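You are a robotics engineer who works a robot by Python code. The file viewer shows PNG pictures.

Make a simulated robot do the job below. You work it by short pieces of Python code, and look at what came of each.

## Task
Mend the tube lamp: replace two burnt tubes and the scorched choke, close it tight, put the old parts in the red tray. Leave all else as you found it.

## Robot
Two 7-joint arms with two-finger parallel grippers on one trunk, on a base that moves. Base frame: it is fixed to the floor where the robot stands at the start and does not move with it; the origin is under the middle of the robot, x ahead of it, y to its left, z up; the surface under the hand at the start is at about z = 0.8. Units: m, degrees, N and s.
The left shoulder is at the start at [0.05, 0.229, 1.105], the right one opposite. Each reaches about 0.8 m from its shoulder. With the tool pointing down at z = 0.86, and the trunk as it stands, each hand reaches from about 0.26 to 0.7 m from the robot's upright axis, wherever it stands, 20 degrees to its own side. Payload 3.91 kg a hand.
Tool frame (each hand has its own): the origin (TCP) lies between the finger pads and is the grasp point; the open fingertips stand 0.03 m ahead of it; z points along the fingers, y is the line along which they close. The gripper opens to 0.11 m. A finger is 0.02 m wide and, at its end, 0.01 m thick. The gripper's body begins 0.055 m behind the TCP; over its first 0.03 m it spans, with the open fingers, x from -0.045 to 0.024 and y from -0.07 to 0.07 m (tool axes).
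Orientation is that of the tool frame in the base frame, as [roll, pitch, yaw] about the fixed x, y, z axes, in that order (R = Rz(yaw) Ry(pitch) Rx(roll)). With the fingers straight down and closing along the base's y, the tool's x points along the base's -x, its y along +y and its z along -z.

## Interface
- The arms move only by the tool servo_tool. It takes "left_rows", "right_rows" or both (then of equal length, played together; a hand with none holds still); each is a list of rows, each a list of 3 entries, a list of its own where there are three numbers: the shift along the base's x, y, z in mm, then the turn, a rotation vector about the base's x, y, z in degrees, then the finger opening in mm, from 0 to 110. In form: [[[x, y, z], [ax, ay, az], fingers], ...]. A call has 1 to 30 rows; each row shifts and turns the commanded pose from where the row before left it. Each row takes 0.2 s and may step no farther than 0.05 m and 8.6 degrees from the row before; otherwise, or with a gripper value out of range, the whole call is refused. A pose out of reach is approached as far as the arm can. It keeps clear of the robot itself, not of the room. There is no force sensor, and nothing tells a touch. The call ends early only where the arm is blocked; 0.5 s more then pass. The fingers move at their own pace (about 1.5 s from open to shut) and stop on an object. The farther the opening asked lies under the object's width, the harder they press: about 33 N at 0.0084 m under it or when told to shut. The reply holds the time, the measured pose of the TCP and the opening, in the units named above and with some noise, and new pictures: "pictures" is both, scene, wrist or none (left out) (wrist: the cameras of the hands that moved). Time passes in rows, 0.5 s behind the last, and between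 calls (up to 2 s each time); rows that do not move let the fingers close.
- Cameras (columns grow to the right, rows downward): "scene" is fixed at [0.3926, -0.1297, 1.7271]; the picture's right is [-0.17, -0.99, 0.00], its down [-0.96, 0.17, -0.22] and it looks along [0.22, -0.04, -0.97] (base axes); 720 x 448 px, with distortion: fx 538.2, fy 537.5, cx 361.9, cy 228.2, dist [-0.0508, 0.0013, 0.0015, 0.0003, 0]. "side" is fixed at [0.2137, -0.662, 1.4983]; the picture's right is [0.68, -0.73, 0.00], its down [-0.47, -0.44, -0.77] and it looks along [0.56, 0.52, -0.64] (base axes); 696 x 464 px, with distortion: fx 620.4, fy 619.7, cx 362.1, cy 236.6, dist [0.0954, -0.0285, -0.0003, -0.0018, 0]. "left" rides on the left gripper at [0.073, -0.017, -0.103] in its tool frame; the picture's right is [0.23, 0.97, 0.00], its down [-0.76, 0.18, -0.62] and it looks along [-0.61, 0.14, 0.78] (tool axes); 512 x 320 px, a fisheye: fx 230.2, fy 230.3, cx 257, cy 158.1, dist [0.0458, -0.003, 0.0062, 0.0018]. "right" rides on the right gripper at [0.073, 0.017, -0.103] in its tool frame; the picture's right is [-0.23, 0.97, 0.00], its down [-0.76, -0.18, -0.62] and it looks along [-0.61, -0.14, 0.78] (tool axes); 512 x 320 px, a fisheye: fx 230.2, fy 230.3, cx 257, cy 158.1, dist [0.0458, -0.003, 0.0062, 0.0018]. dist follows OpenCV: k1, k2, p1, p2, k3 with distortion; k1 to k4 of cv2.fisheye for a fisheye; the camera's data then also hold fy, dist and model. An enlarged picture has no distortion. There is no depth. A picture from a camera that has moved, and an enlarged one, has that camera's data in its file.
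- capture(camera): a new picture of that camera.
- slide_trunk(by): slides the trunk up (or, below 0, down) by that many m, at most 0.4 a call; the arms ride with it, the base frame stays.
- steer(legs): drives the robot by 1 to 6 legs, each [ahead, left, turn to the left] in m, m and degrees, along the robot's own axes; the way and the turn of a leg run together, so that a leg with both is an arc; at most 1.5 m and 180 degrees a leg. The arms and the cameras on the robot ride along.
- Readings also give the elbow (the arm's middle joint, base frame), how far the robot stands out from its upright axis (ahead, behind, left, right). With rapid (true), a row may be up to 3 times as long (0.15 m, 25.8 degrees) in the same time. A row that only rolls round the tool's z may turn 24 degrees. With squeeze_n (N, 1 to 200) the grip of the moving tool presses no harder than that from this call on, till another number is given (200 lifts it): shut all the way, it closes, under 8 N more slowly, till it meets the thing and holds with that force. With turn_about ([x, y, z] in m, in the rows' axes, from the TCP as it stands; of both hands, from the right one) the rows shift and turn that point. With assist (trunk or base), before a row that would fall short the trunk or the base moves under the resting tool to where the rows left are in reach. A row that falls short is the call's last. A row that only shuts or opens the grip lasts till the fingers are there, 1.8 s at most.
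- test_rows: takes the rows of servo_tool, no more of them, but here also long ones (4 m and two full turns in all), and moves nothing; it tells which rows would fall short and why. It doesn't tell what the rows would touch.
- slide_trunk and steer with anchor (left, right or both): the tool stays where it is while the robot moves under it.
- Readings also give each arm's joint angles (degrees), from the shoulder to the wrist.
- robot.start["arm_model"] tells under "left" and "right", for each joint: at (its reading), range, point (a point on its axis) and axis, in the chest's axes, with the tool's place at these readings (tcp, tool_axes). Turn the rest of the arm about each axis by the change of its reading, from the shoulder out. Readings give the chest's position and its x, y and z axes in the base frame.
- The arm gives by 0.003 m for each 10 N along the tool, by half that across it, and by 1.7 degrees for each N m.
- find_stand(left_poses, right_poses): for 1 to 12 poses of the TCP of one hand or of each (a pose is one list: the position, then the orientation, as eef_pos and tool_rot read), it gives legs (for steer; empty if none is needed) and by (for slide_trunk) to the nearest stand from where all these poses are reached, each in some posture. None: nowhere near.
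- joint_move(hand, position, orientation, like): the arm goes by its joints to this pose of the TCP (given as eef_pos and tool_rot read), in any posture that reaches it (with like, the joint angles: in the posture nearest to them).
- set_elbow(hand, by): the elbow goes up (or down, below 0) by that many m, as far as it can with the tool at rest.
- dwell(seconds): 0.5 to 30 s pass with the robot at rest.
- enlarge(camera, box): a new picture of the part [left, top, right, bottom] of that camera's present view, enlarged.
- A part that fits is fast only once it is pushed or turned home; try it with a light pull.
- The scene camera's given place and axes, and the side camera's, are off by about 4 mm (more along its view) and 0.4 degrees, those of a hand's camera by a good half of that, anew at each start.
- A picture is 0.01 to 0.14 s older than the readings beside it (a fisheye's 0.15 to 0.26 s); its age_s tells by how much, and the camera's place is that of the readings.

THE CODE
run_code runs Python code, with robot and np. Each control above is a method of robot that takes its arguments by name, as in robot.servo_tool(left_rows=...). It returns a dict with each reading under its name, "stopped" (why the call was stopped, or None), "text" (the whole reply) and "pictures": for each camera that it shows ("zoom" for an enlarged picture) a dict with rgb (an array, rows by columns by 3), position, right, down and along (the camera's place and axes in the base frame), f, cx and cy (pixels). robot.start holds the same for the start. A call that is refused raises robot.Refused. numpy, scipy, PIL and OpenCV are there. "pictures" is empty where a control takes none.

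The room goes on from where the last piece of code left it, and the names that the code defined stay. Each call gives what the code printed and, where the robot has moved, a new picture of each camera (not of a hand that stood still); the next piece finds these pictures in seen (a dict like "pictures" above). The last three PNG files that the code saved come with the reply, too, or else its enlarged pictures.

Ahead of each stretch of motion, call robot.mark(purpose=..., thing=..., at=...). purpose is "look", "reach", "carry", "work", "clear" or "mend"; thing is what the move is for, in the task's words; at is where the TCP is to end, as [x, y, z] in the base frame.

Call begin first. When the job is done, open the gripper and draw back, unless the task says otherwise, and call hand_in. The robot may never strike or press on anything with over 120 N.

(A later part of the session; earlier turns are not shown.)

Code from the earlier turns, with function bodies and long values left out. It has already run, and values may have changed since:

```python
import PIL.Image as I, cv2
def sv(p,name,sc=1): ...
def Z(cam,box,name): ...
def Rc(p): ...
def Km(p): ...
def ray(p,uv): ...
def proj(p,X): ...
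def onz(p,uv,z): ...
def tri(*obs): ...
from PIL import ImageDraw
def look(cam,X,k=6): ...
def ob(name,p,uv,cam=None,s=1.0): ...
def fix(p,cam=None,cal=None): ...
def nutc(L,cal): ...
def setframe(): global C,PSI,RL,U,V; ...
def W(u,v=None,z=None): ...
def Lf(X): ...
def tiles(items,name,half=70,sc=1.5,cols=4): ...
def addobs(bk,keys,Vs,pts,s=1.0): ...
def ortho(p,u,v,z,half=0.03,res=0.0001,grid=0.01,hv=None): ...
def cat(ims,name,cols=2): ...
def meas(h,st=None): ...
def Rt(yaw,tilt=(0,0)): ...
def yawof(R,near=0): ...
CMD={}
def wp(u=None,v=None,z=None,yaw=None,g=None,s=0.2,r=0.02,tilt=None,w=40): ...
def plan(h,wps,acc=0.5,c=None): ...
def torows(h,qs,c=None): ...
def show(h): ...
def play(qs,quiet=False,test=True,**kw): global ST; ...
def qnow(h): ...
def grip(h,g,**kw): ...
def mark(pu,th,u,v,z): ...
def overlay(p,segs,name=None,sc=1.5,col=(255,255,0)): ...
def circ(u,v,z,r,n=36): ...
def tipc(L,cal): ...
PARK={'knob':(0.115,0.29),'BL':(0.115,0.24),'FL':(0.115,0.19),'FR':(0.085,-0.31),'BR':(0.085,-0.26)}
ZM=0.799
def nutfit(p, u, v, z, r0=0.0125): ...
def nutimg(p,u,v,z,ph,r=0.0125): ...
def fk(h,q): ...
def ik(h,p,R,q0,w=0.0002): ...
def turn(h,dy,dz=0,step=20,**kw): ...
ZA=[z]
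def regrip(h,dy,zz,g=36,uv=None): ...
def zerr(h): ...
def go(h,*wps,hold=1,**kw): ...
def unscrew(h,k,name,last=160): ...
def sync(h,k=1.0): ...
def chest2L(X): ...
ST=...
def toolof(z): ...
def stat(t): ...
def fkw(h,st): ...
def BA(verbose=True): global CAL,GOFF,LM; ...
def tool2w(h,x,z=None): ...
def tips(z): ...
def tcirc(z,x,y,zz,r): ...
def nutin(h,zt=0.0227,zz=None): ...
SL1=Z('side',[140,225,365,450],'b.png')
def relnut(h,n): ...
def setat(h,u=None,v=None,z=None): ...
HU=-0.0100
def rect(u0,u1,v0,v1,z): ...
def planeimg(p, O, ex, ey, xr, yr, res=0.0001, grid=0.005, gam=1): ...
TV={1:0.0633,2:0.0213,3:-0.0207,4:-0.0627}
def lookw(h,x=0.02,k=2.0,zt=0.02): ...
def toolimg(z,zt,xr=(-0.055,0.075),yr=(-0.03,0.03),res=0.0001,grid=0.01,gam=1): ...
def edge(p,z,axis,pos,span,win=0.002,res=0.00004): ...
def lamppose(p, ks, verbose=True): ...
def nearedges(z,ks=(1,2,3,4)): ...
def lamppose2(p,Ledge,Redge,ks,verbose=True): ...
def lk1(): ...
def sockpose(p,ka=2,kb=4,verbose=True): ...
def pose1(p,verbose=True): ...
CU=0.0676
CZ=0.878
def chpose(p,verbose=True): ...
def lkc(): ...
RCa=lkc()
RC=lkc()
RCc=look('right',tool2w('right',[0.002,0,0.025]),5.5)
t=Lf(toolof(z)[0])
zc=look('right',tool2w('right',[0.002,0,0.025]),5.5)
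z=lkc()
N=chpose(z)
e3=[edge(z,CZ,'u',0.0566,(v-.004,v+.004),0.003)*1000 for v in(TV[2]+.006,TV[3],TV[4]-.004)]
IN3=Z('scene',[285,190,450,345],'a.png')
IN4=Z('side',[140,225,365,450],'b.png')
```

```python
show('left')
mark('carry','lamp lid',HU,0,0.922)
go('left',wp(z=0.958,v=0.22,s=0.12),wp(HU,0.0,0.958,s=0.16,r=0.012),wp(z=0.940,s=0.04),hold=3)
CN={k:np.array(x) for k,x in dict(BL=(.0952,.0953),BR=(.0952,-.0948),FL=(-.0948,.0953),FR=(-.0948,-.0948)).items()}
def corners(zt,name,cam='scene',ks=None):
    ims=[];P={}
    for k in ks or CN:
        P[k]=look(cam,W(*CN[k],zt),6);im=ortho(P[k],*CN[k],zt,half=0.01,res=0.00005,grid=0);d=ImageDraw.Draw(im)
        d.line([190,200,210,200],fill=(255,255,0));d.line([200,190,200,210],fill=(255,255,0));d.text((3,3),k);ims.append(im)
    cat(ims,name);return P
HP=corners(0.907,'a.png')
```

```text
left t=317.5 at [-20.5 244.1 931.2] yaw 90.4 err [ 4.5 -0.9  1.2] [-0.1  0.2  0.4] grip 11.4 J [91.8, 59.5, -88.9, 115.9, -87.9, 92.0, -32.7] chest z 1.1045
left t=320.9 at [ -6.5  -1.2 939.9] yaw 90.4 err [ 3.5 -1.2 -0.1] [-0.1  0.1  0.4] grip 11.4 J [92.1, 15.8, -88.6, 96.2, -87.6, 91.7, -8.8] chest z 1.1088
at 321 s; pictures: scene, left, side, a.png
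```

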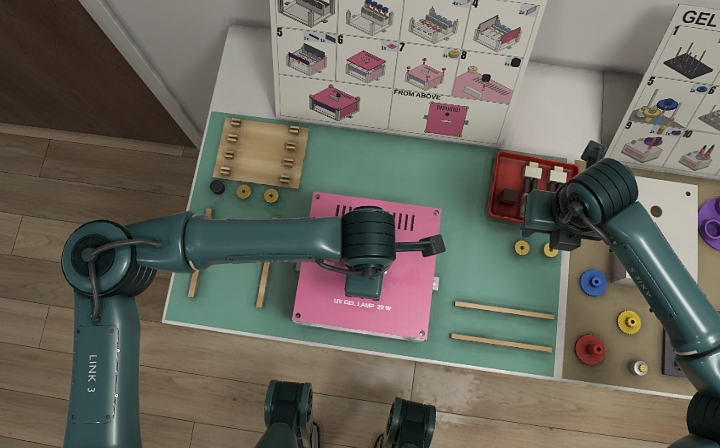

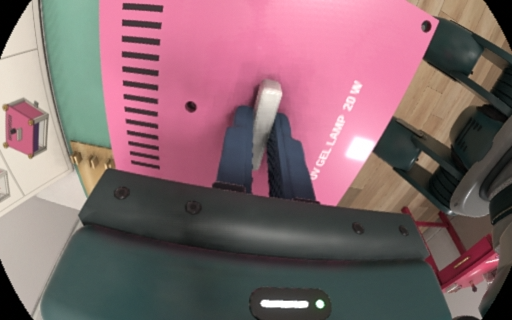

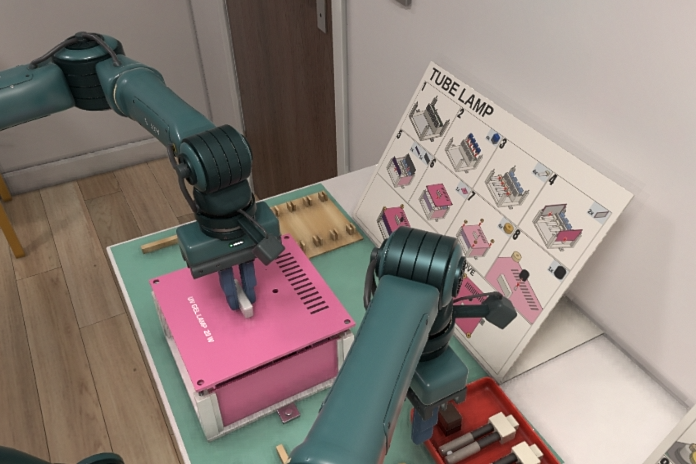

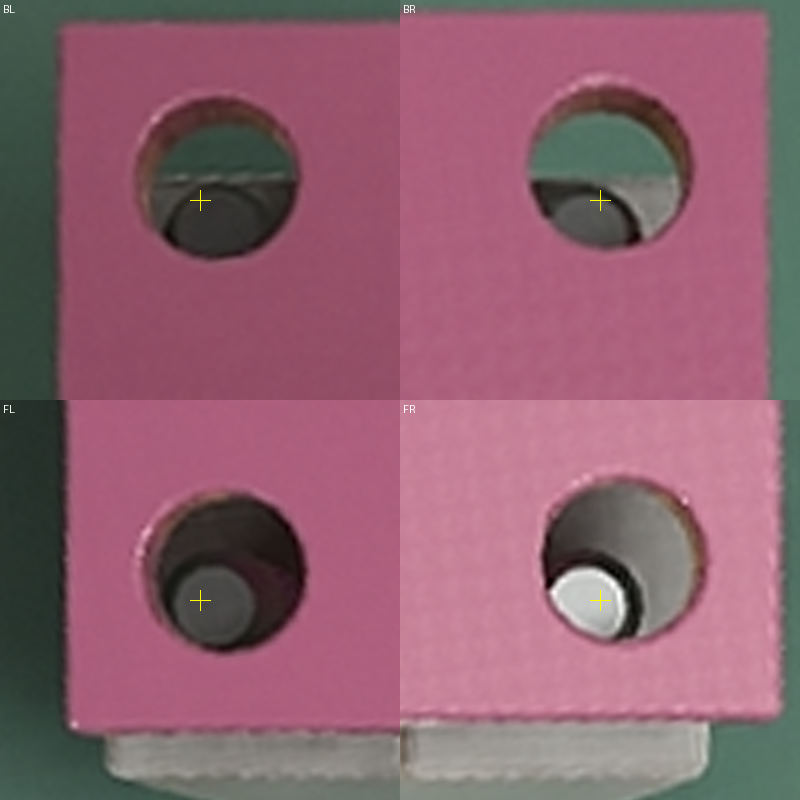

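```python
setat('left',HU+0.00156,-0.00095,0.940)
go('left',wp(HU,0,0.938,89.85,s=0.008,r=0.001),wp(z=0.921,s=0.02),hold=2)
HP=corners(0.889,'a.png')
```

```text
left t=323.0 at [-10.5   0.4 921.4] yaw 89.7 err [-0.5  0.4  0.4] [-0.1 -0.1 -0.2] grip 11.4 J [90.5, 16.3, -89.8, 97.2, -89.5, 90.2, -8.8] chest z 1.1088
at 323 s; pictures: scene, left, side, a.png
```

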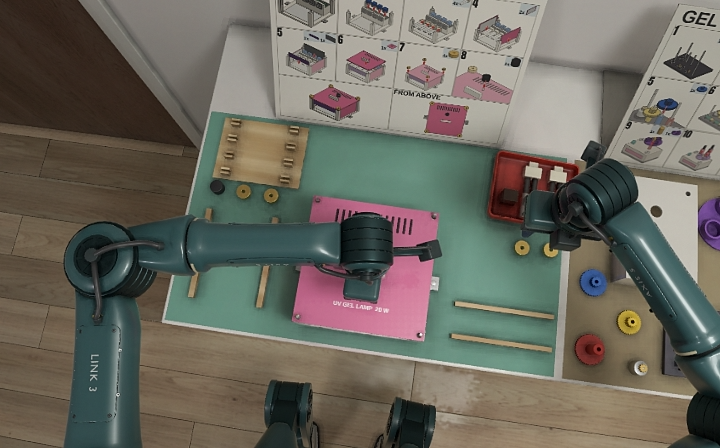

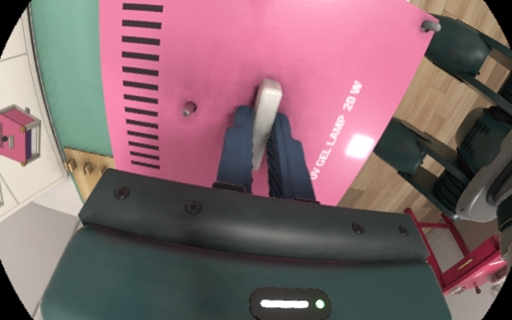

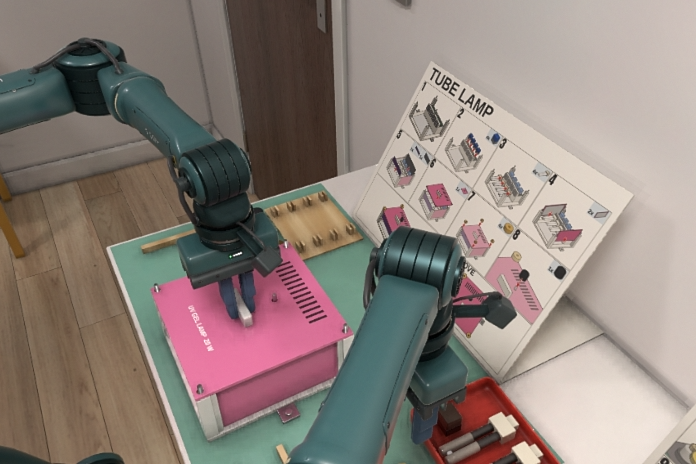

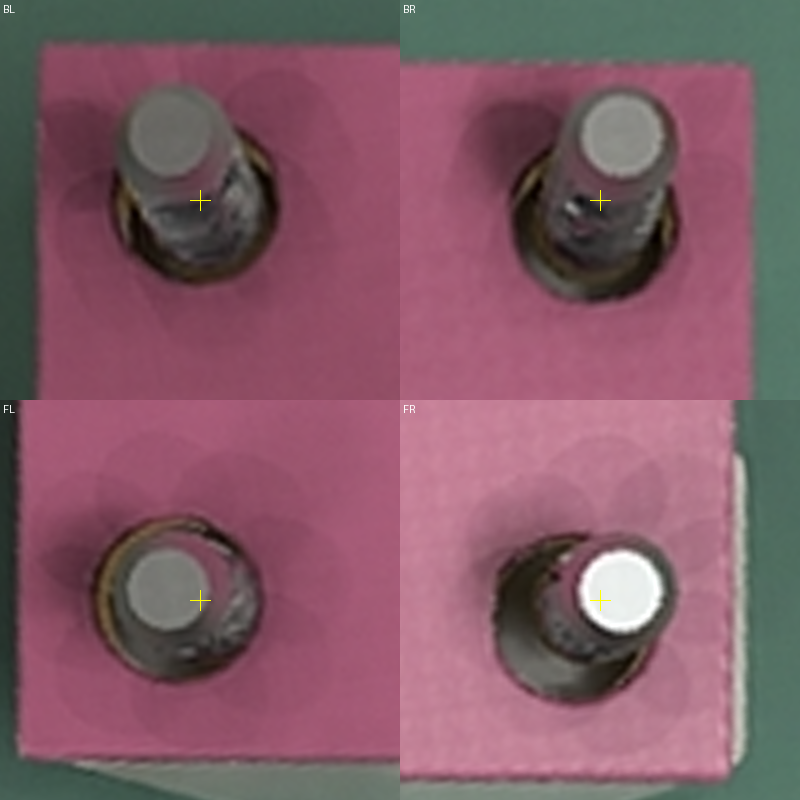

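```python
mark('work','lamp lid',HU,0,0.9205)
go('left',wp(HU+0.0004,-0.0005,0.918,90.05,s=0.01),hold=2)
mark('clear','lamp lid',HU,0,0.96)
q=qnow('left');q[2]=0.921;a=q.copy();a[6]=34;play({'left':[q,a]})
mark('reach','nut for the front-left stud',*PARK['FL'],0.835)
go('left',wp(z=0.965,s=0.12,r=0.015),wp(0.10,0.18,0.95,170,40,r=0.03),wp(*PARK['FL'],0.885,180,r=0.01),wp(z=0.852,s=0.05),hold=2)
SL2=Z('side',[140,225,365,450],'b.png');SL2['cam']='side'
cat([planeimg(p,W(0,-0.103,0.885),U,np.array([0,0,-1.]),(-.11,.11),(-.02,.015),res=0.0002,grid=0) for p in(SL1,SL2)],'b.png',1)
ZP=ZM+0.0135
pn=dict(u=0.1135,v=0.189,z=ZP)
def findnut(h,n):
    z=look(h,W(n['u'],n['v'],n['z']),5);f=(n['u'],n['v'])
    for i in range(3): f=nutfit(z,f[0],f[1],n['z'])
    t=Lf(toolof(z)[0]);d=np.array(f[:2])-t[:2]
    print('nut',np.round(f,4),'minus tool',(d*1000).round(1),'tool',t);overlay(z,[circ(f[0],f[1],n['z'],0.013)]+tips(z),'a.png',1.3)
    return d,f,t,z
d,f,t,z=findnut('left',pn)
nutimg(z,f[0],f[1],ZP,f[3],f[2]).save('c.png')
```

```text
left t=324.3 at [-10.5   0.4 921.4] yaw 89.7 err [-0.9  0.9  3.4] [-0.1 -0.1 -0.4] grip 11.4 J [90.5, 16.3, -89.8, 97.1, -89.5, 90.2, -8.9] chest z 1.1088
left t=325.2 at [-10.1   2.9 919.7] yaw 90.2 err [-0.5  3.4 -1.3] [0.1 0.  0.1] grip 33.7 J [91.0, 16.4, -91.0, 97.3, -89.1, 89.3, -8.5] chest z 1.1093
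left t=329.5 at [114.7 190.8 851.1] yaw 179.8 err [-0.3  0.8 -0.9] [ 0.1 -0.1 -0.2] grip 39.5 J [85.3, 34.1, -94.7, 78.0, -92.4, 82.1, 44.4] chest z 1.1071
nut [ 0.112   0.1904  0.0125 22.609 ] minus tool [-2.1 -1.1] tool [0.1141 0.1914 0.8512]
at 330 s; pictures: scene, left, side, b.png, a.png, c.png
```

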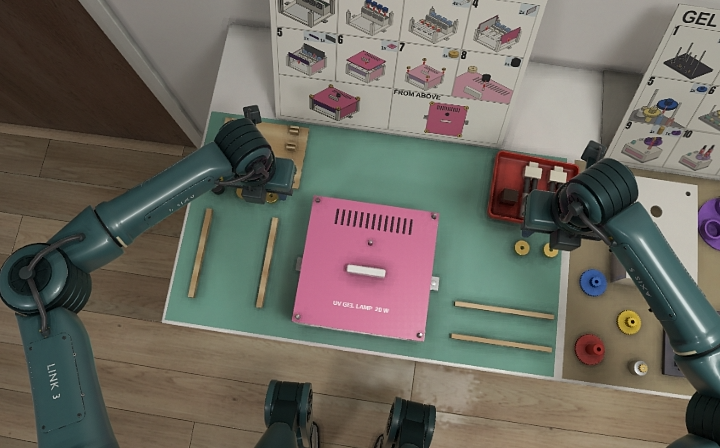

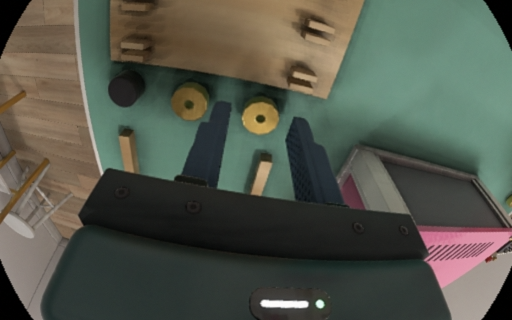

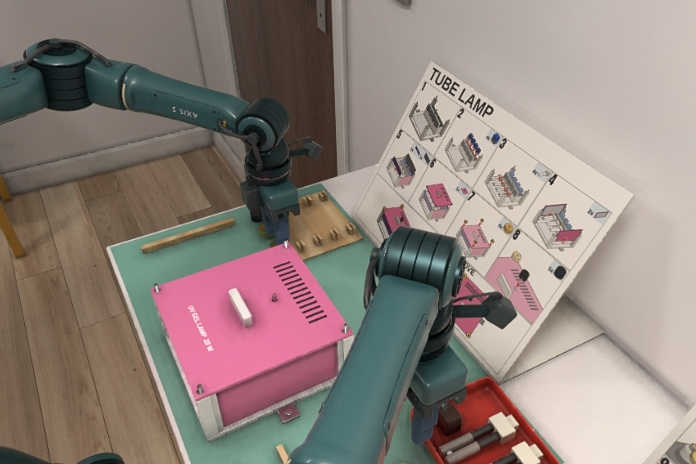

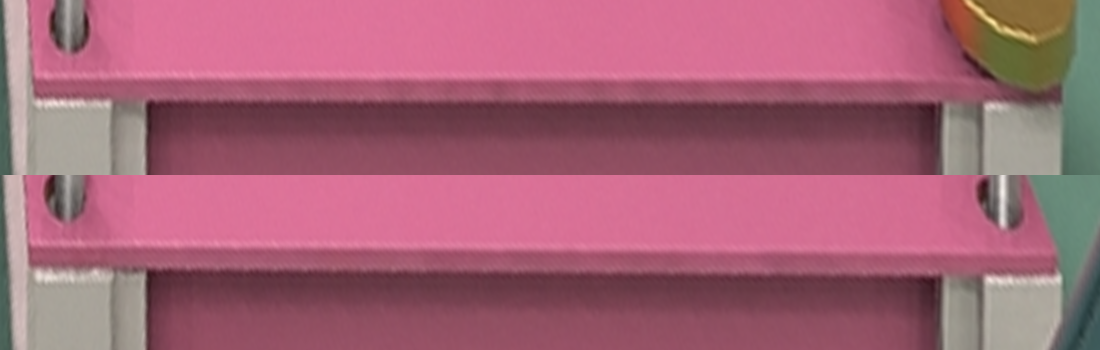

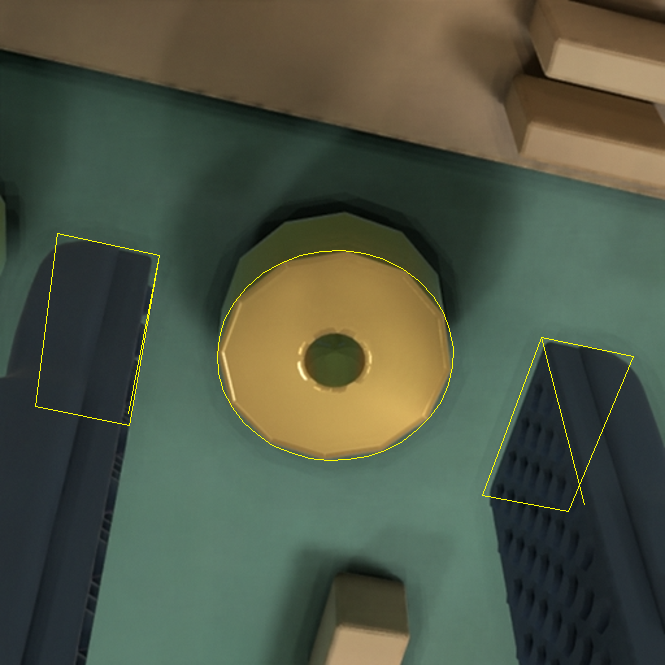

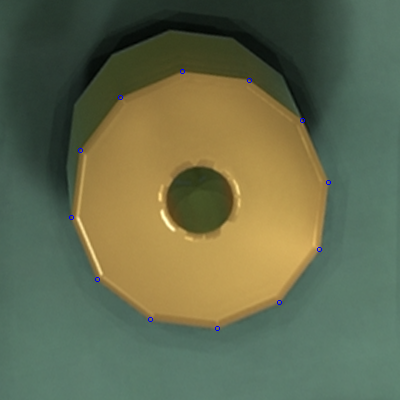

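```python
def picknut(h,d,f,t,yaw0):
    setat(h,*t)
    y=f[3]+30*round((yaw0-f[3])/30)
    go(h,wp(f[0],f[1],ZP+0.0225,y,g=36,s=0.04))
    grip(h,0)
ZS=0.9012
def studlook(h,k,name='a.png'):
    z=look(h,tool2w(h,[0.0,0,0.04]),5);t=Lf(toolof(z)[0]);tn,r,ph,_=nutin(h,0.0225,z)
    nw=Lf(tool2w(h,tn,z));print('tool',t,'nut in hand',tn,'r',round(r,5),'ph',round(ph,1),'nut axis',nw[:2])
    im=ortho(z,*CN[k],ZS,half=0.012,res=0.00004,grid=0.002);cat([im,overlay(z,[tcirc(z,tn[0],tn[1],0.0225,0.013)],sc=600/512)],name)
    return z,t,nw
picknut('left',d,f,t,180)
mark('carry','nut to the front-left stud',*CN['FL'],0.93)
go('left',wp(z=0.9,s=0.12,r=0.02),wp(0.07,0.175,0.972,200,r=0.03),wp(*CN['FL'],0.972,258,r=0.01),wp(z=0.968,s=0.03),hold=2)
z,t,nw=studlook('left','FL')
```

```text
left t=330.9 at [112.7 189.9 835.7] yaw 172.6 err [ 0.7 -0.4  0.7] [-0.  0. -0.] grip 35.8 J [83.8, 34.0, -95.2, 77.8, -93.3, 80.4, 37.3] chest z 1.1071
left t=331.7 at [112.6 189.9 835.6] yaw 172.6 err [ 0.6 -0.5  0.6] [-0.  0. -0.] grip 24.8 J [83.7, 34.0, -95.2, 77.8, -93.3, 80.4, 37.3] chest z 1.1071
left t=335.4 at [-93.1  95.7 969.8] yaw 258.3 err [1.7 0.4 1.8] [0.  0.1 0.3] grip 24.8 J [100.1, 36.5, -90.2, 124.6, -79.9, 90.2, 166.8] chest z 1.1094
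tool [-0.0928  0.0966  0.9704] nut in hand [-0.0006  0.0001  0.0225] r 0.01212 ph 0.6 nut axis [-0.0929  0.0961]
at 335 s; pictures: scene, left, side, a.png
```

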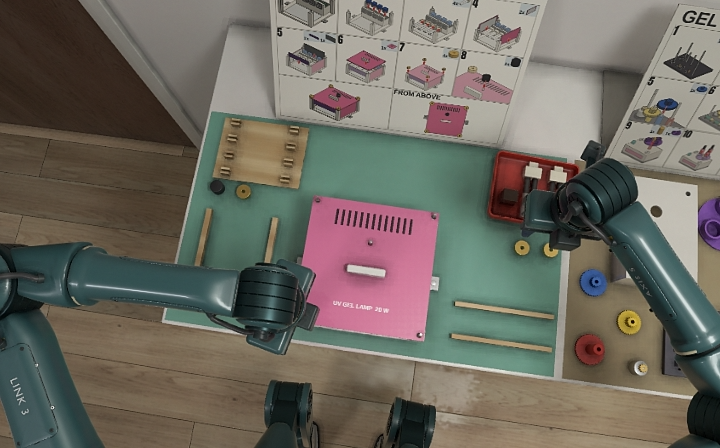

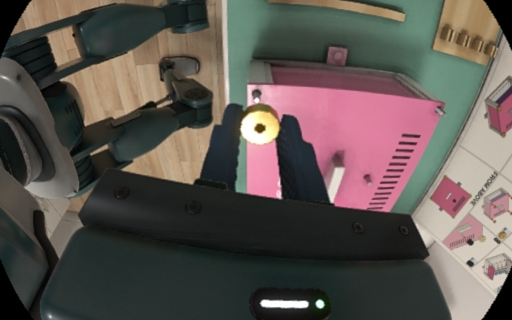

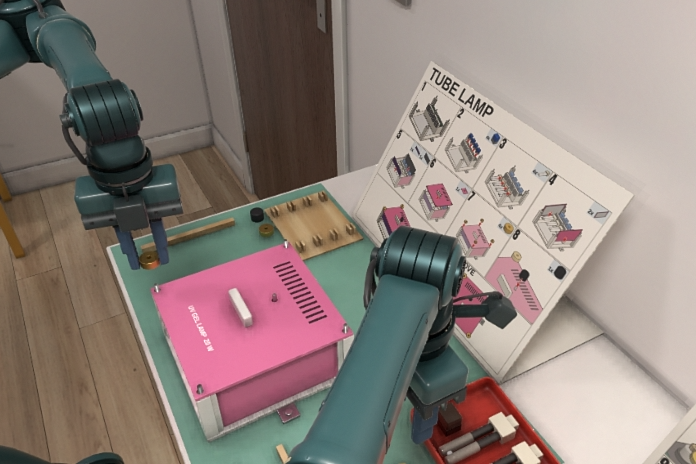

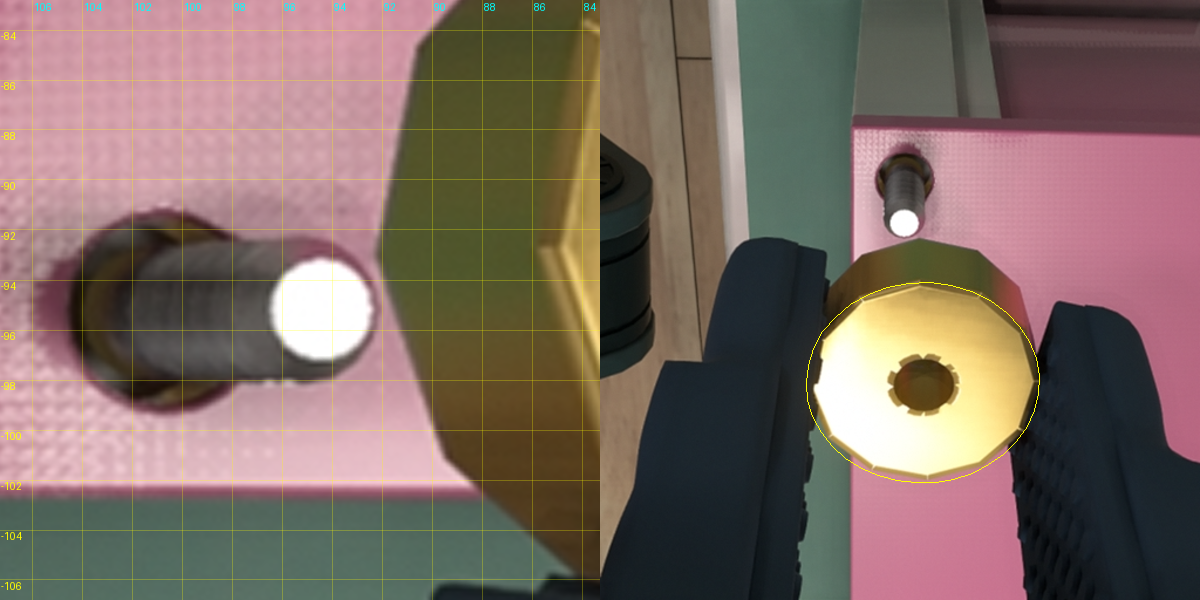

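```python
def lowernut(h,k,t,nw,stud,zc=0.9285):
    # bookkeeping in lamp coordinates: the stud is at CN[k]
    setat(h,CN[k][0]+t[0]-stud[0],CN[k][1]+t[1]-stud[1],(t[2]+Lf(meas(h)[0])[2])/2)
    uv=CN[k]+t[:2]-nw[:2]
    go(h,wp(*uv,0.95,s=0.04,r=0.004),wp(z=0.94,s=0.03,r=0.003),wp(z=zc,s=0.015),hold=2)
    z=look(h,tool2w(h,[0,0,.027]),5);print('picture tool',Lf(toolof(z)[0]));sv(z,'a.png',1.3);return z
nw[1]-=0.0002
z=lowernut('left','FL',t,nw,(-0.0952,0.0944))
```

```text
left t=338.1 at [-94.5  94.1 929.4] yaw 258.2 err [ 0.1 -2.   0.9] [0.1 0.1 0.2] grip 24.8 J [95.7, 36.0, -93.9, 125.5, -86.5, 87.0, 167.9] chest z 1.1094
picture tool [-0.0944  0.0949  0.9301]
at 338 s; pictures: scene, left, side, a.png
```

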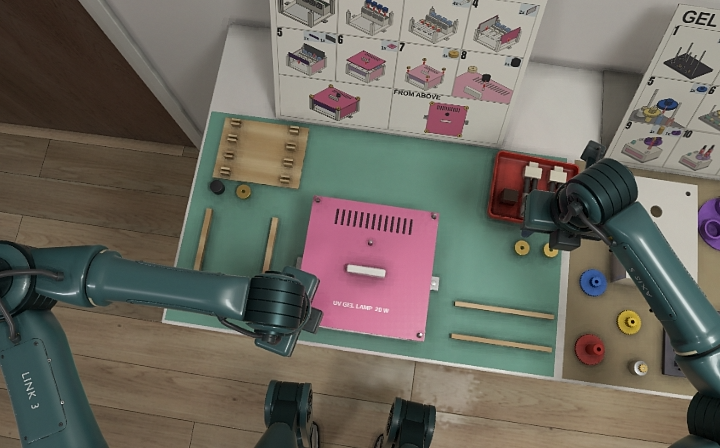

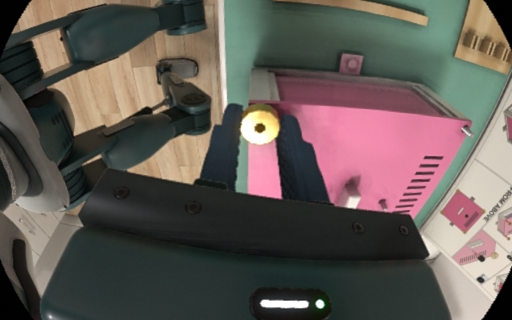

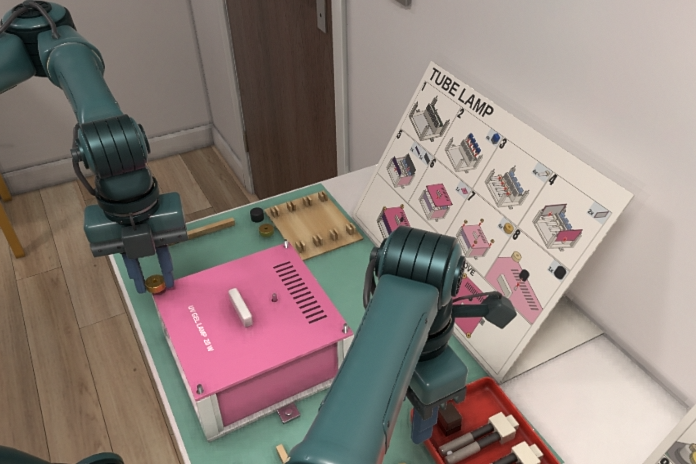

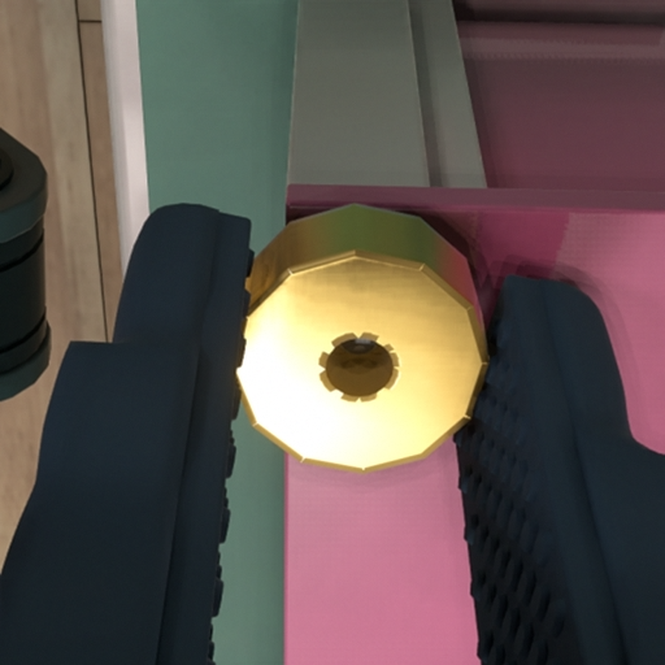

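```python
mark('work','front-left nut of the lamp',*CN['FL'],0.924)
q=qnow('left');go('left',wp(-0.0947,0.0954,0.927,s=0.01),hold=0,quiet=True)
turn('left',-330,-0.0012,step=23)
z=look('left',tool2w('left',[0,0,.027]),5);print('picture tool',Lf(toolof(z)[0]));sv(z,'a.png',1.3)
```

```text
left t=342.3 at [-94.   93.9 927.8] yaw -71.7 err [ 0.7 -1.5  2. ] [ 0.3 -0.2  0.3] grip 24.8 J [93.1, 35.9, -90.6, 125.6, -87.5, 89.9, -161.4] chest z 1.106
picture tool [-0.0952  0.0941  0.9282]
at 342 s; pictures: scene, left, side, a.png
```

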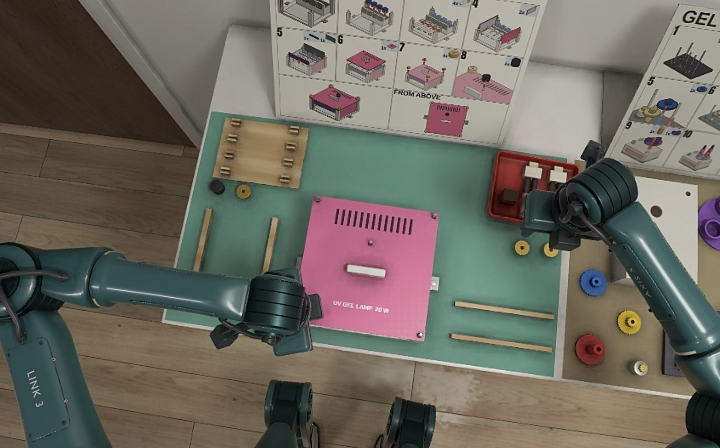

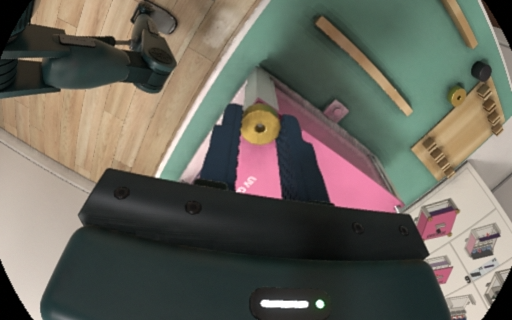

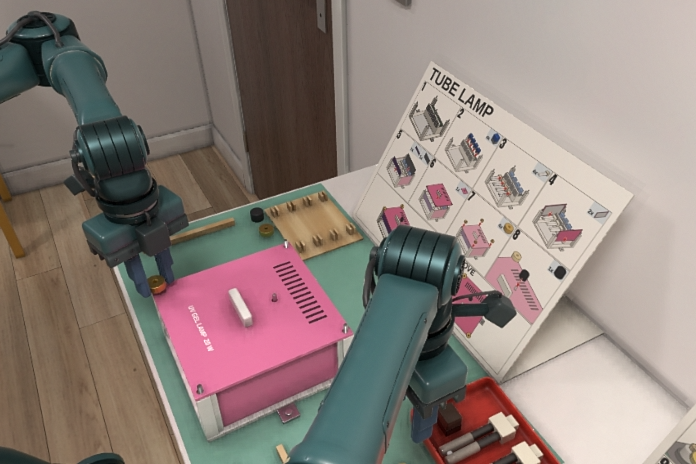

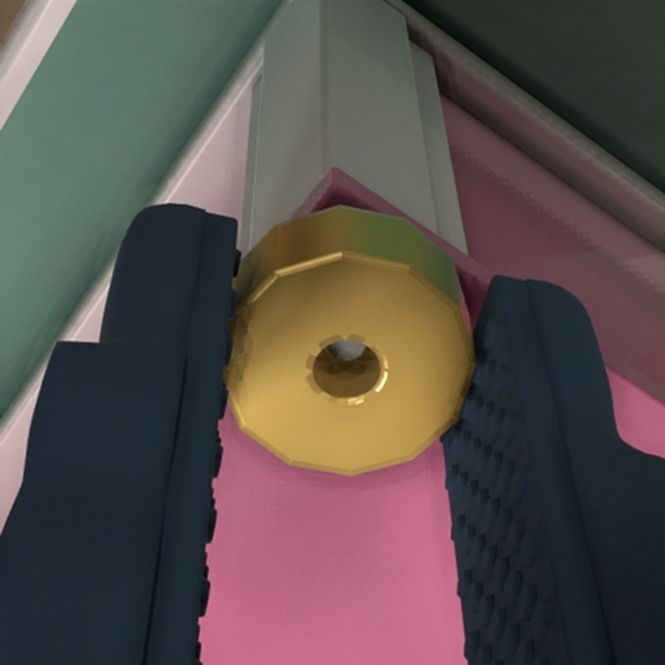

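```python
for zz in(0.927,0.9258):
    regrip('left',330,zz)
    turn('left',-330,-0.0013,step=23)
z=look('left',tool2w('left',[0,0,.027]),5);print('picture tool',Lf(toolof(z)[0]))
def holeview(z,zt=0.0225): return toolimg(z,zt,xr=(-0.008,0.008),yr=(-0.008,0.008),res=0.00004,grid=0.002)
cat([holeview(a) for a in [ZA[0],ZA[2],ZA[3],ZA[4],ZA[5],z]],'a.png',3)
```

```text
left t=347.5 at [-94.6  93.6 925.6] yaw 258.2 err [ 0.1 -1.8 -1.4] [-0.2 -0.4  0.2] grip 24.1 J [97.8, 35.9, -95.2, 125.8, -85.5, 85.6, 168.1] chest z 1.1016
left t=351.1 at [-94.5  93.5 924.2] yaw -71.8 err [ 0.2 -1.9 -1.5] [-0.1 -0.1  0.2] grip 23.1 J [91.2, 36.1, -90.3, 125.7, -89.1, 89.8, -161.8] chest z 1.1097
left t=356.1 at [-95.2  92.9 923.4] yaw 258.3 err [-0.5 -2.5 -2.4] [-0.1 -0.2  0.3] grip 24.8 J [93.7, 36.0, -91.8, 125.8, -87.6, 88.4, 168.5] chest z 1.1045
left t=359.7 at [-93.6  95.4 923.4] yaw -72.1 err [ 1.1  0.  -1.1] [ 0.1 -0.2 -0.1] grip 23.0 J [88.8, 36.1, -87.9, 125.7, -90.1, 91.9, -162.1] chest z 1.1092
picture tool [-0.0946  0.096   0.9229]
at 360 s; pictures: scene, left, side, a.png
```

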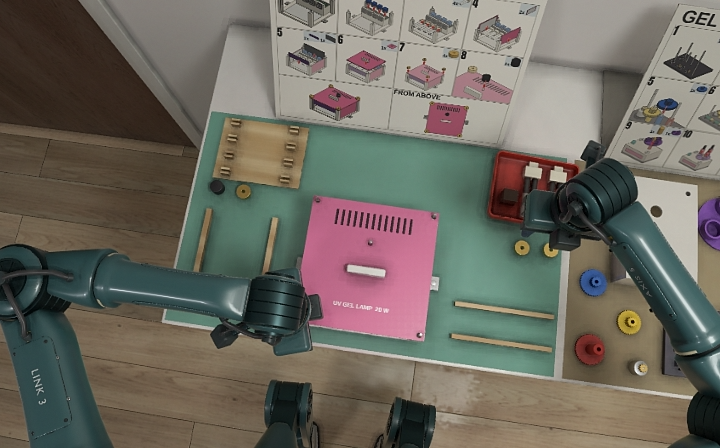

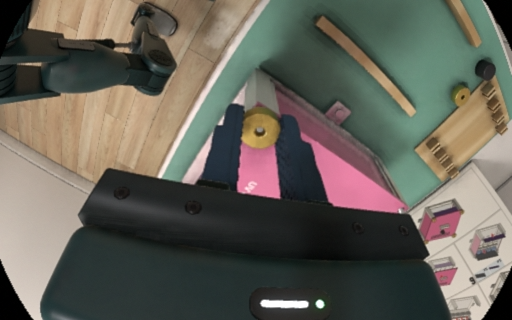

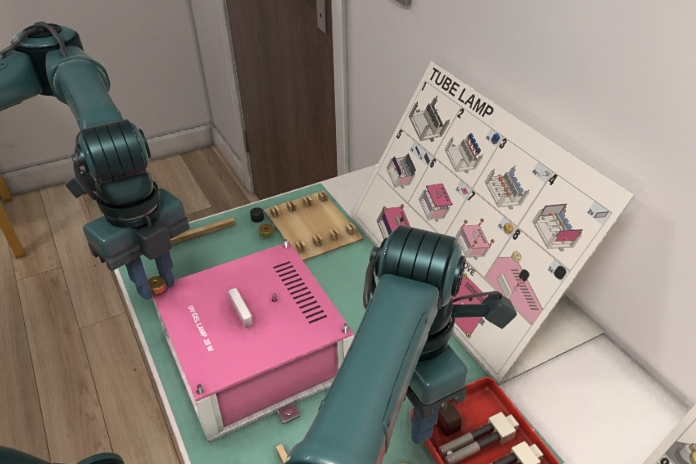

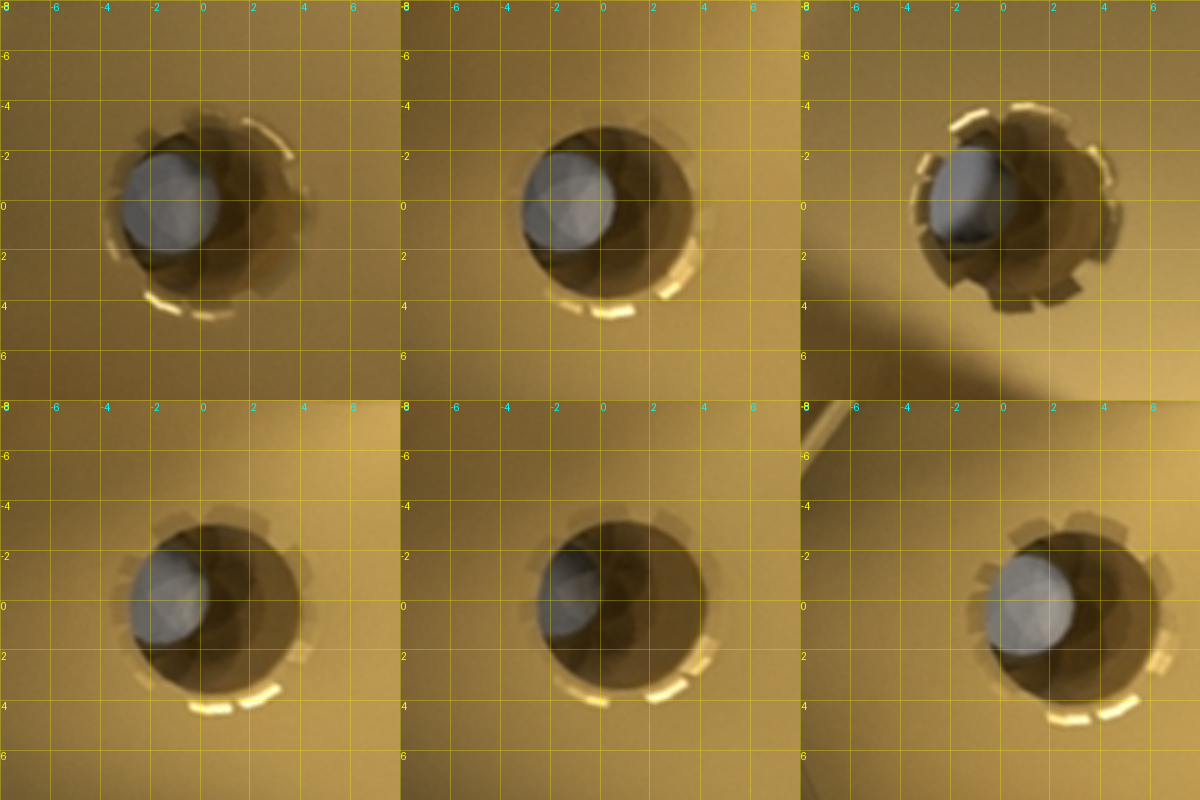

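```python
def nutstate(h):
    z=look(h,tool2w(h,[0,0,.027]),5);t=Lf(toolof(z)[0]);tn,r,ph,_=nutin(h,t[2]-0.9028,z)
    print('  nut phase in hand %.1f'%ph,'r %.4f'%r,'yaw err %.2f'%(yawof(meas(h)[1],CMD[h]['yaw'])-CMD[h]['yaw']),'(picture %.2f)'%(yawof(toolof(z)[1],CMD[h]['yaw'])-CMD[h]['yaw']),'grip',ST[h+'_grip_width']);return z,ph
regrip('left',330,0.926)
turn('left',-330,-0.0012,step=23)
z4,ph=nutstate('left')
cat([holeview(z4,0.0205)],'a.png',1)
```

```text
left t=365.1 at [-94.6  92.5 924.1] yaw 258.2 err [ 0.1 -2.9 -1.9] [-0.2 -0.3  0.2] grip 24.7 J [88.7, 36.1, -87.8, 125.9, -90.2, 91.6, 168.6] chest z 1.1099
left t=368.7 at [-93.5  94.  923.5] yaw -71.7 err [ 1.2 -1.4 -1.3] [ 0.1 -0.3  0.3] grip 24.4 J [89.6, 35.9, -87.7, 125.7, -89.3, 92.0, -161.5] chest z 1.104
  nut phase in hand 9.6 r 0.0125 yaw err 0.26 (picture 0.23) grip 0.0244
at 369 s; pictures: scene, side, a.png
```

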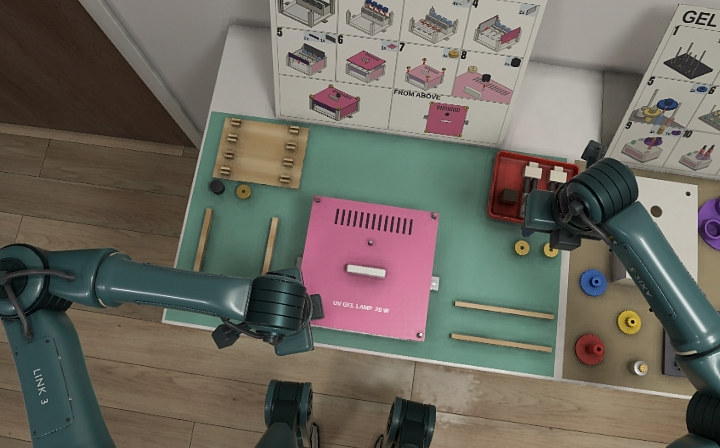

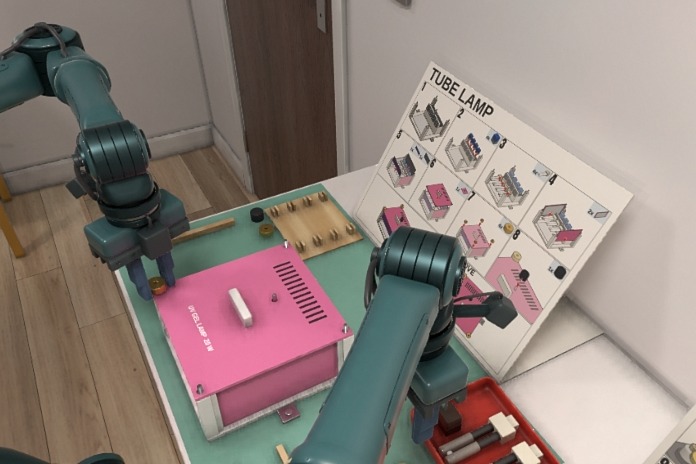

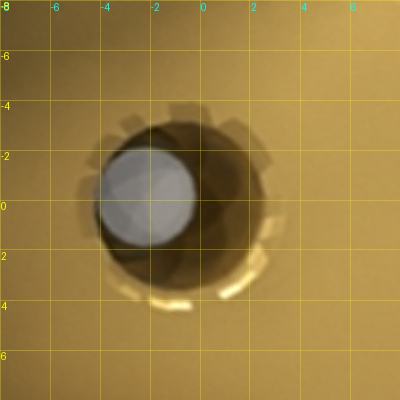

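```python
regrip('left',189.6,0.9255)
z5,ph0=nutstate('left');ims=[holeview(z5,0.021)]
tot=0
for dy in(60,20,20,20,20,20):
    turn('left',-dy,-dy/360*0.0012,step=12,quiet=True);tot+=dy
    play({'left':[qnow('left')]},quiet=True)
    print(tot,end='');z5,ph=nutstate('left');ims.append(holeview(z5,0.021))
    if abs((ph-ph0+15)%30-15)>5 or yawof(meas('left')[1],CMD['left']['yaw'])-CMD['left']['yaw']>0.9: break
show('left');cat(ims,'a.png',4);sv(z5,'b.png',1.3)
```

```text
left t=372.4 at [-94.8  93.2 923.4] yaw 117.9 err [-0.1 -2.2 -2.1] [ 0.3 -0.1  0.3] grip 25.1 J [89.5, 35.7, -88.3, 125.4, -89.5, 91.7, 28.0] chest z 1.108
  nut phase in hand -5.4 r 0.0121 yaw err 0.26 (picture 0.22) grip 0.0251
60  nut phase in hand -9.5 r 0.0124 yaw err 0.26 (picture 0.29) grip 0.025
80  nut phase in hand -1.3 r 0.0124 yaw err -0.24 (picture -0.23) grip 0.025
100  nut phase in hand -11.5 r 0.0123 yaw err -0.04 (picture 0.05) grip 0.025
left t=376.4 at [-97.3  93.9 922.1] yaw 17.6 err [-2.6 -1.5 -3.1] [-0.1 -0.1 -0. ] grip 25.0 J [88.8, 36.2, -87.5, 126.1, -89.9, 91.9, -72.0] chest z 1.1078
at 376 s; pictures: scene, left, side, a.png, b.png
```

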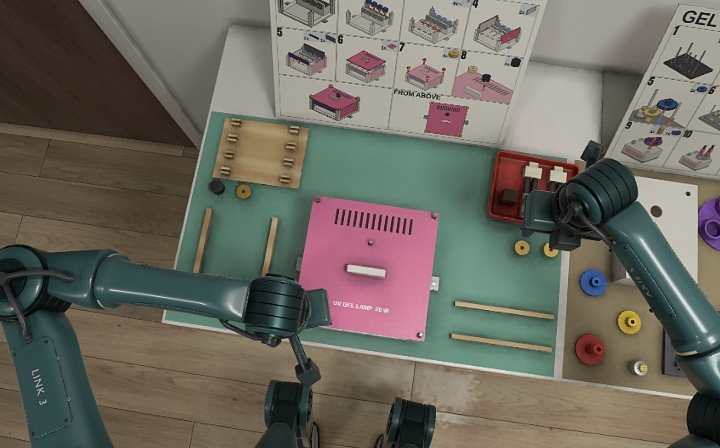

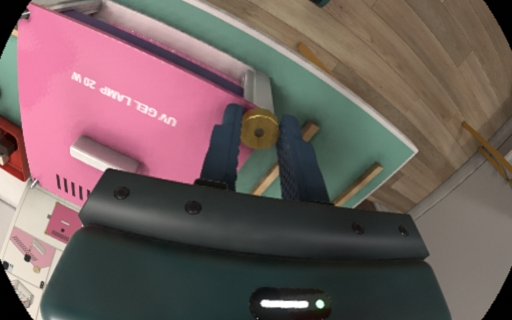

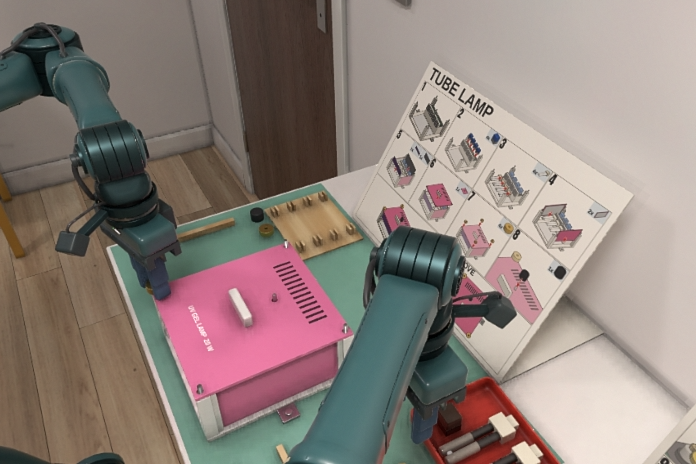

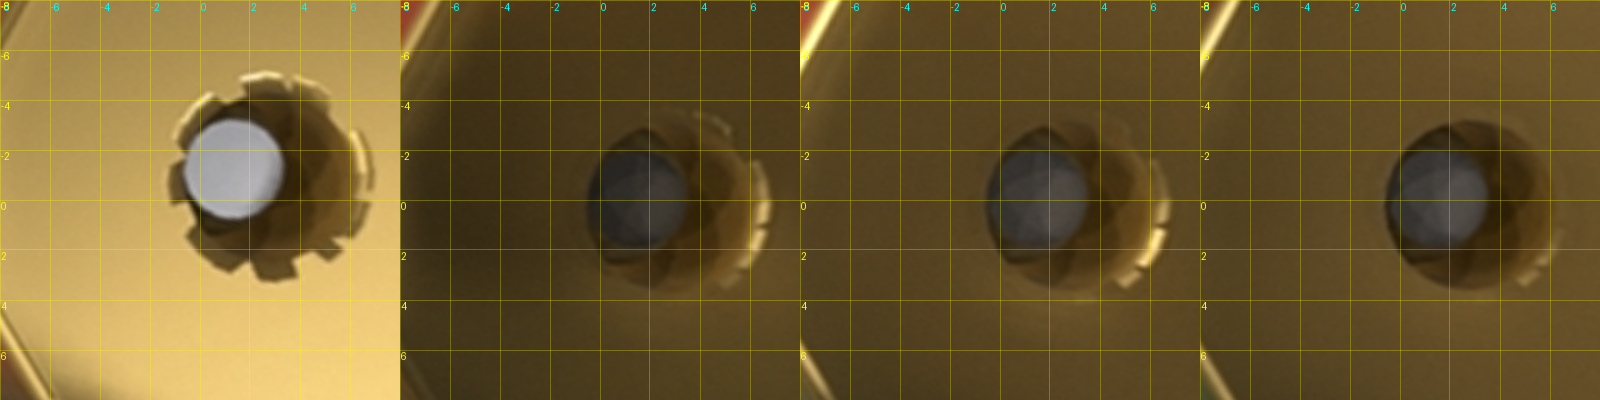

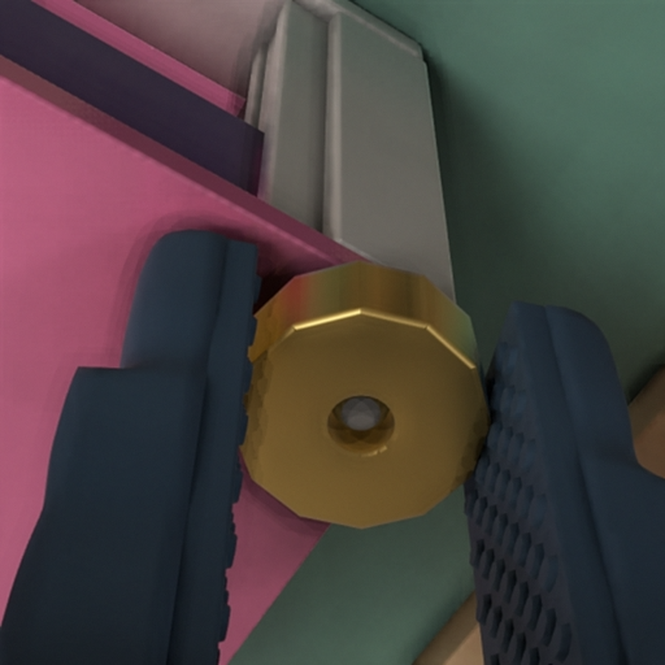

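```python
def nutphase(z,zt):
    # search centre and phase by the gradient across the twelve edges of the top face
    res=0.0001;im=np.array(toolimg(z,zt,xr=(-0.022,0.022),yr=(-0.022,0.022),res=res,grid=0)).astype(np.float32)
    f=cv2.GaussianBlur(np.log(im+15),(0,0),1.5);gx=cv2.Sobel(f,cv2.CV_32F,1,0);gy=cv2.Sobel(f,cv2.CV_32F,0,1)
    from scipy.ndimage import map_coordinates
    s=np.linspace(-.0029,.0029,13)
    def sc(x):
        a=np.radians(x[3]+30*np.arange(12));nx,ny=np.cos(a)[:,None],np.sin(a)[:,None]
        X=(x[0]+x[2]*nx-s*ny+0.022)/res-.5;Y=(x[1]+x[2]*ny+s*nx+0.022)/res-.5
        g=[map_coordinates(gx[...,c],[Y,X],order=1)*nx+map_coordinates(gy[...,c],[Y,X],order=1)*ny for c in range(3)]
        return -np.sqrt(np.linalg.norm(np.array(g).mean(2),axis=0)).sum()
    from scipy.optimize import minimize
    c=sorted(((sc([x,y,0.0124,p]),x,y,p) for x in np.arange(-.004,.0051,.0004) for y in(-.0008,-.0004,0,.0004,.0008) for p in range(-15,15,5)))[:4]
    b=min((minimize(lambda w:sc(w*[1e-3,1e-3,1e-3,1]),[x*1e3,y*1e3,12.4,p],method='Nelder-Mead',options=dict(xatol=.02,fatol=1e-3,initial_simplex=np.array([x*1e3,y*1e3,12.4,p])+np.vstack([np.zeros(4),np.diag([.2,.2,.15,2])]))) for _,x,y,p in c),key=lambda r:r.fun).x
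    return np.array([-b[0],b[1],b[2]]),-((b[3]+15)%30-15)   # tool x, y, radius in mm; phase, left turn positive
def nutstate(h):
    z=look(h,tool2w(h,[0,0,.027]),5);t=Lf(toolof(z)[0]);c,ph=nutphase(z,t[2]-0.9028)
    print('  nut',c.round(1),'phase in hand %.1f'%ph,'yaw err %.2f'%(yawof(meas(h)[1],CMD[h]['yaw'])-CMD[h]['yaw']),'(picture %.2f)'%(yawof(toolof(z)[1],CMD[h]['yaw'])-CMD[h]['yaw']),'grip',ST[h+'_grip_width']);return z,ph
print(nutphase(z4,0.0205),nutphase(ZK:=z5,0.0195))
z5,ph0=nutstate('left');ims=[]
for dy in(20,20,20,20):
    q=qnow('left');a=q.copy();a[3]-=dy/2;b=q.copy();b[3]-=dy;play({'left':[a,b,b]},quiet=True);tot+=dy
    print(tot,end='');z5,ph=nutstate('left');ims.append(toolimg(z5,0.02,xr=(-0.02,0.02),yr=(-0.02,0.02),res=0.0001,grid=0))
    if abs((ph-ph0+15)%30-15)>4 or yawof(meas('left')[1],CMD['left']['yaw'])-CMD['left']['yaw']>0.9: break
show('left');cat(ims,'a.png',4)
```

```text
(array([ 0.8179,  0.2659, 12.6144]), np.float64(-9.439663194212226)) (array([-1.9183,  0.0191, 12.4351]), np.float64(1.2302577611227452))
  nut [-2.5  0.2 12.5] phase in hand 1.2 yaw err -0.04 (picture 0.05) grip 0.025
120  nut [-2.6  0.2 12.6] phase in hand 1.4 yaw err -0.24 (picture -0.32) grip 0.025
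140  nut [-3.6  0.6 12.5] phase in hand 1.3 yaw err 0.16 (picture 0.12) grip 0.025
160  nut [-2.6  0.7 12.4] phase in hand -0.3 yaw err 0.46 (picture 0.36) grip 0.0248
180  nut [-0.7  0.7 12.4] phase in hand 8.4 yaw err 0.66 (picture 0.78) grip 0.0232
left t=379.4 at [-94.   93.9 923.5] yaw -61.7 err [ 0.7 -1.5 -1.7] [-0.1 -0.3  0.7] grip 23.2 J [89.4, 36.1, -87.9, 125.8, -89.7, 91.6, -151.5] chest z 1.1073
at 379 s; pictures: scene, left, side, a.png
```

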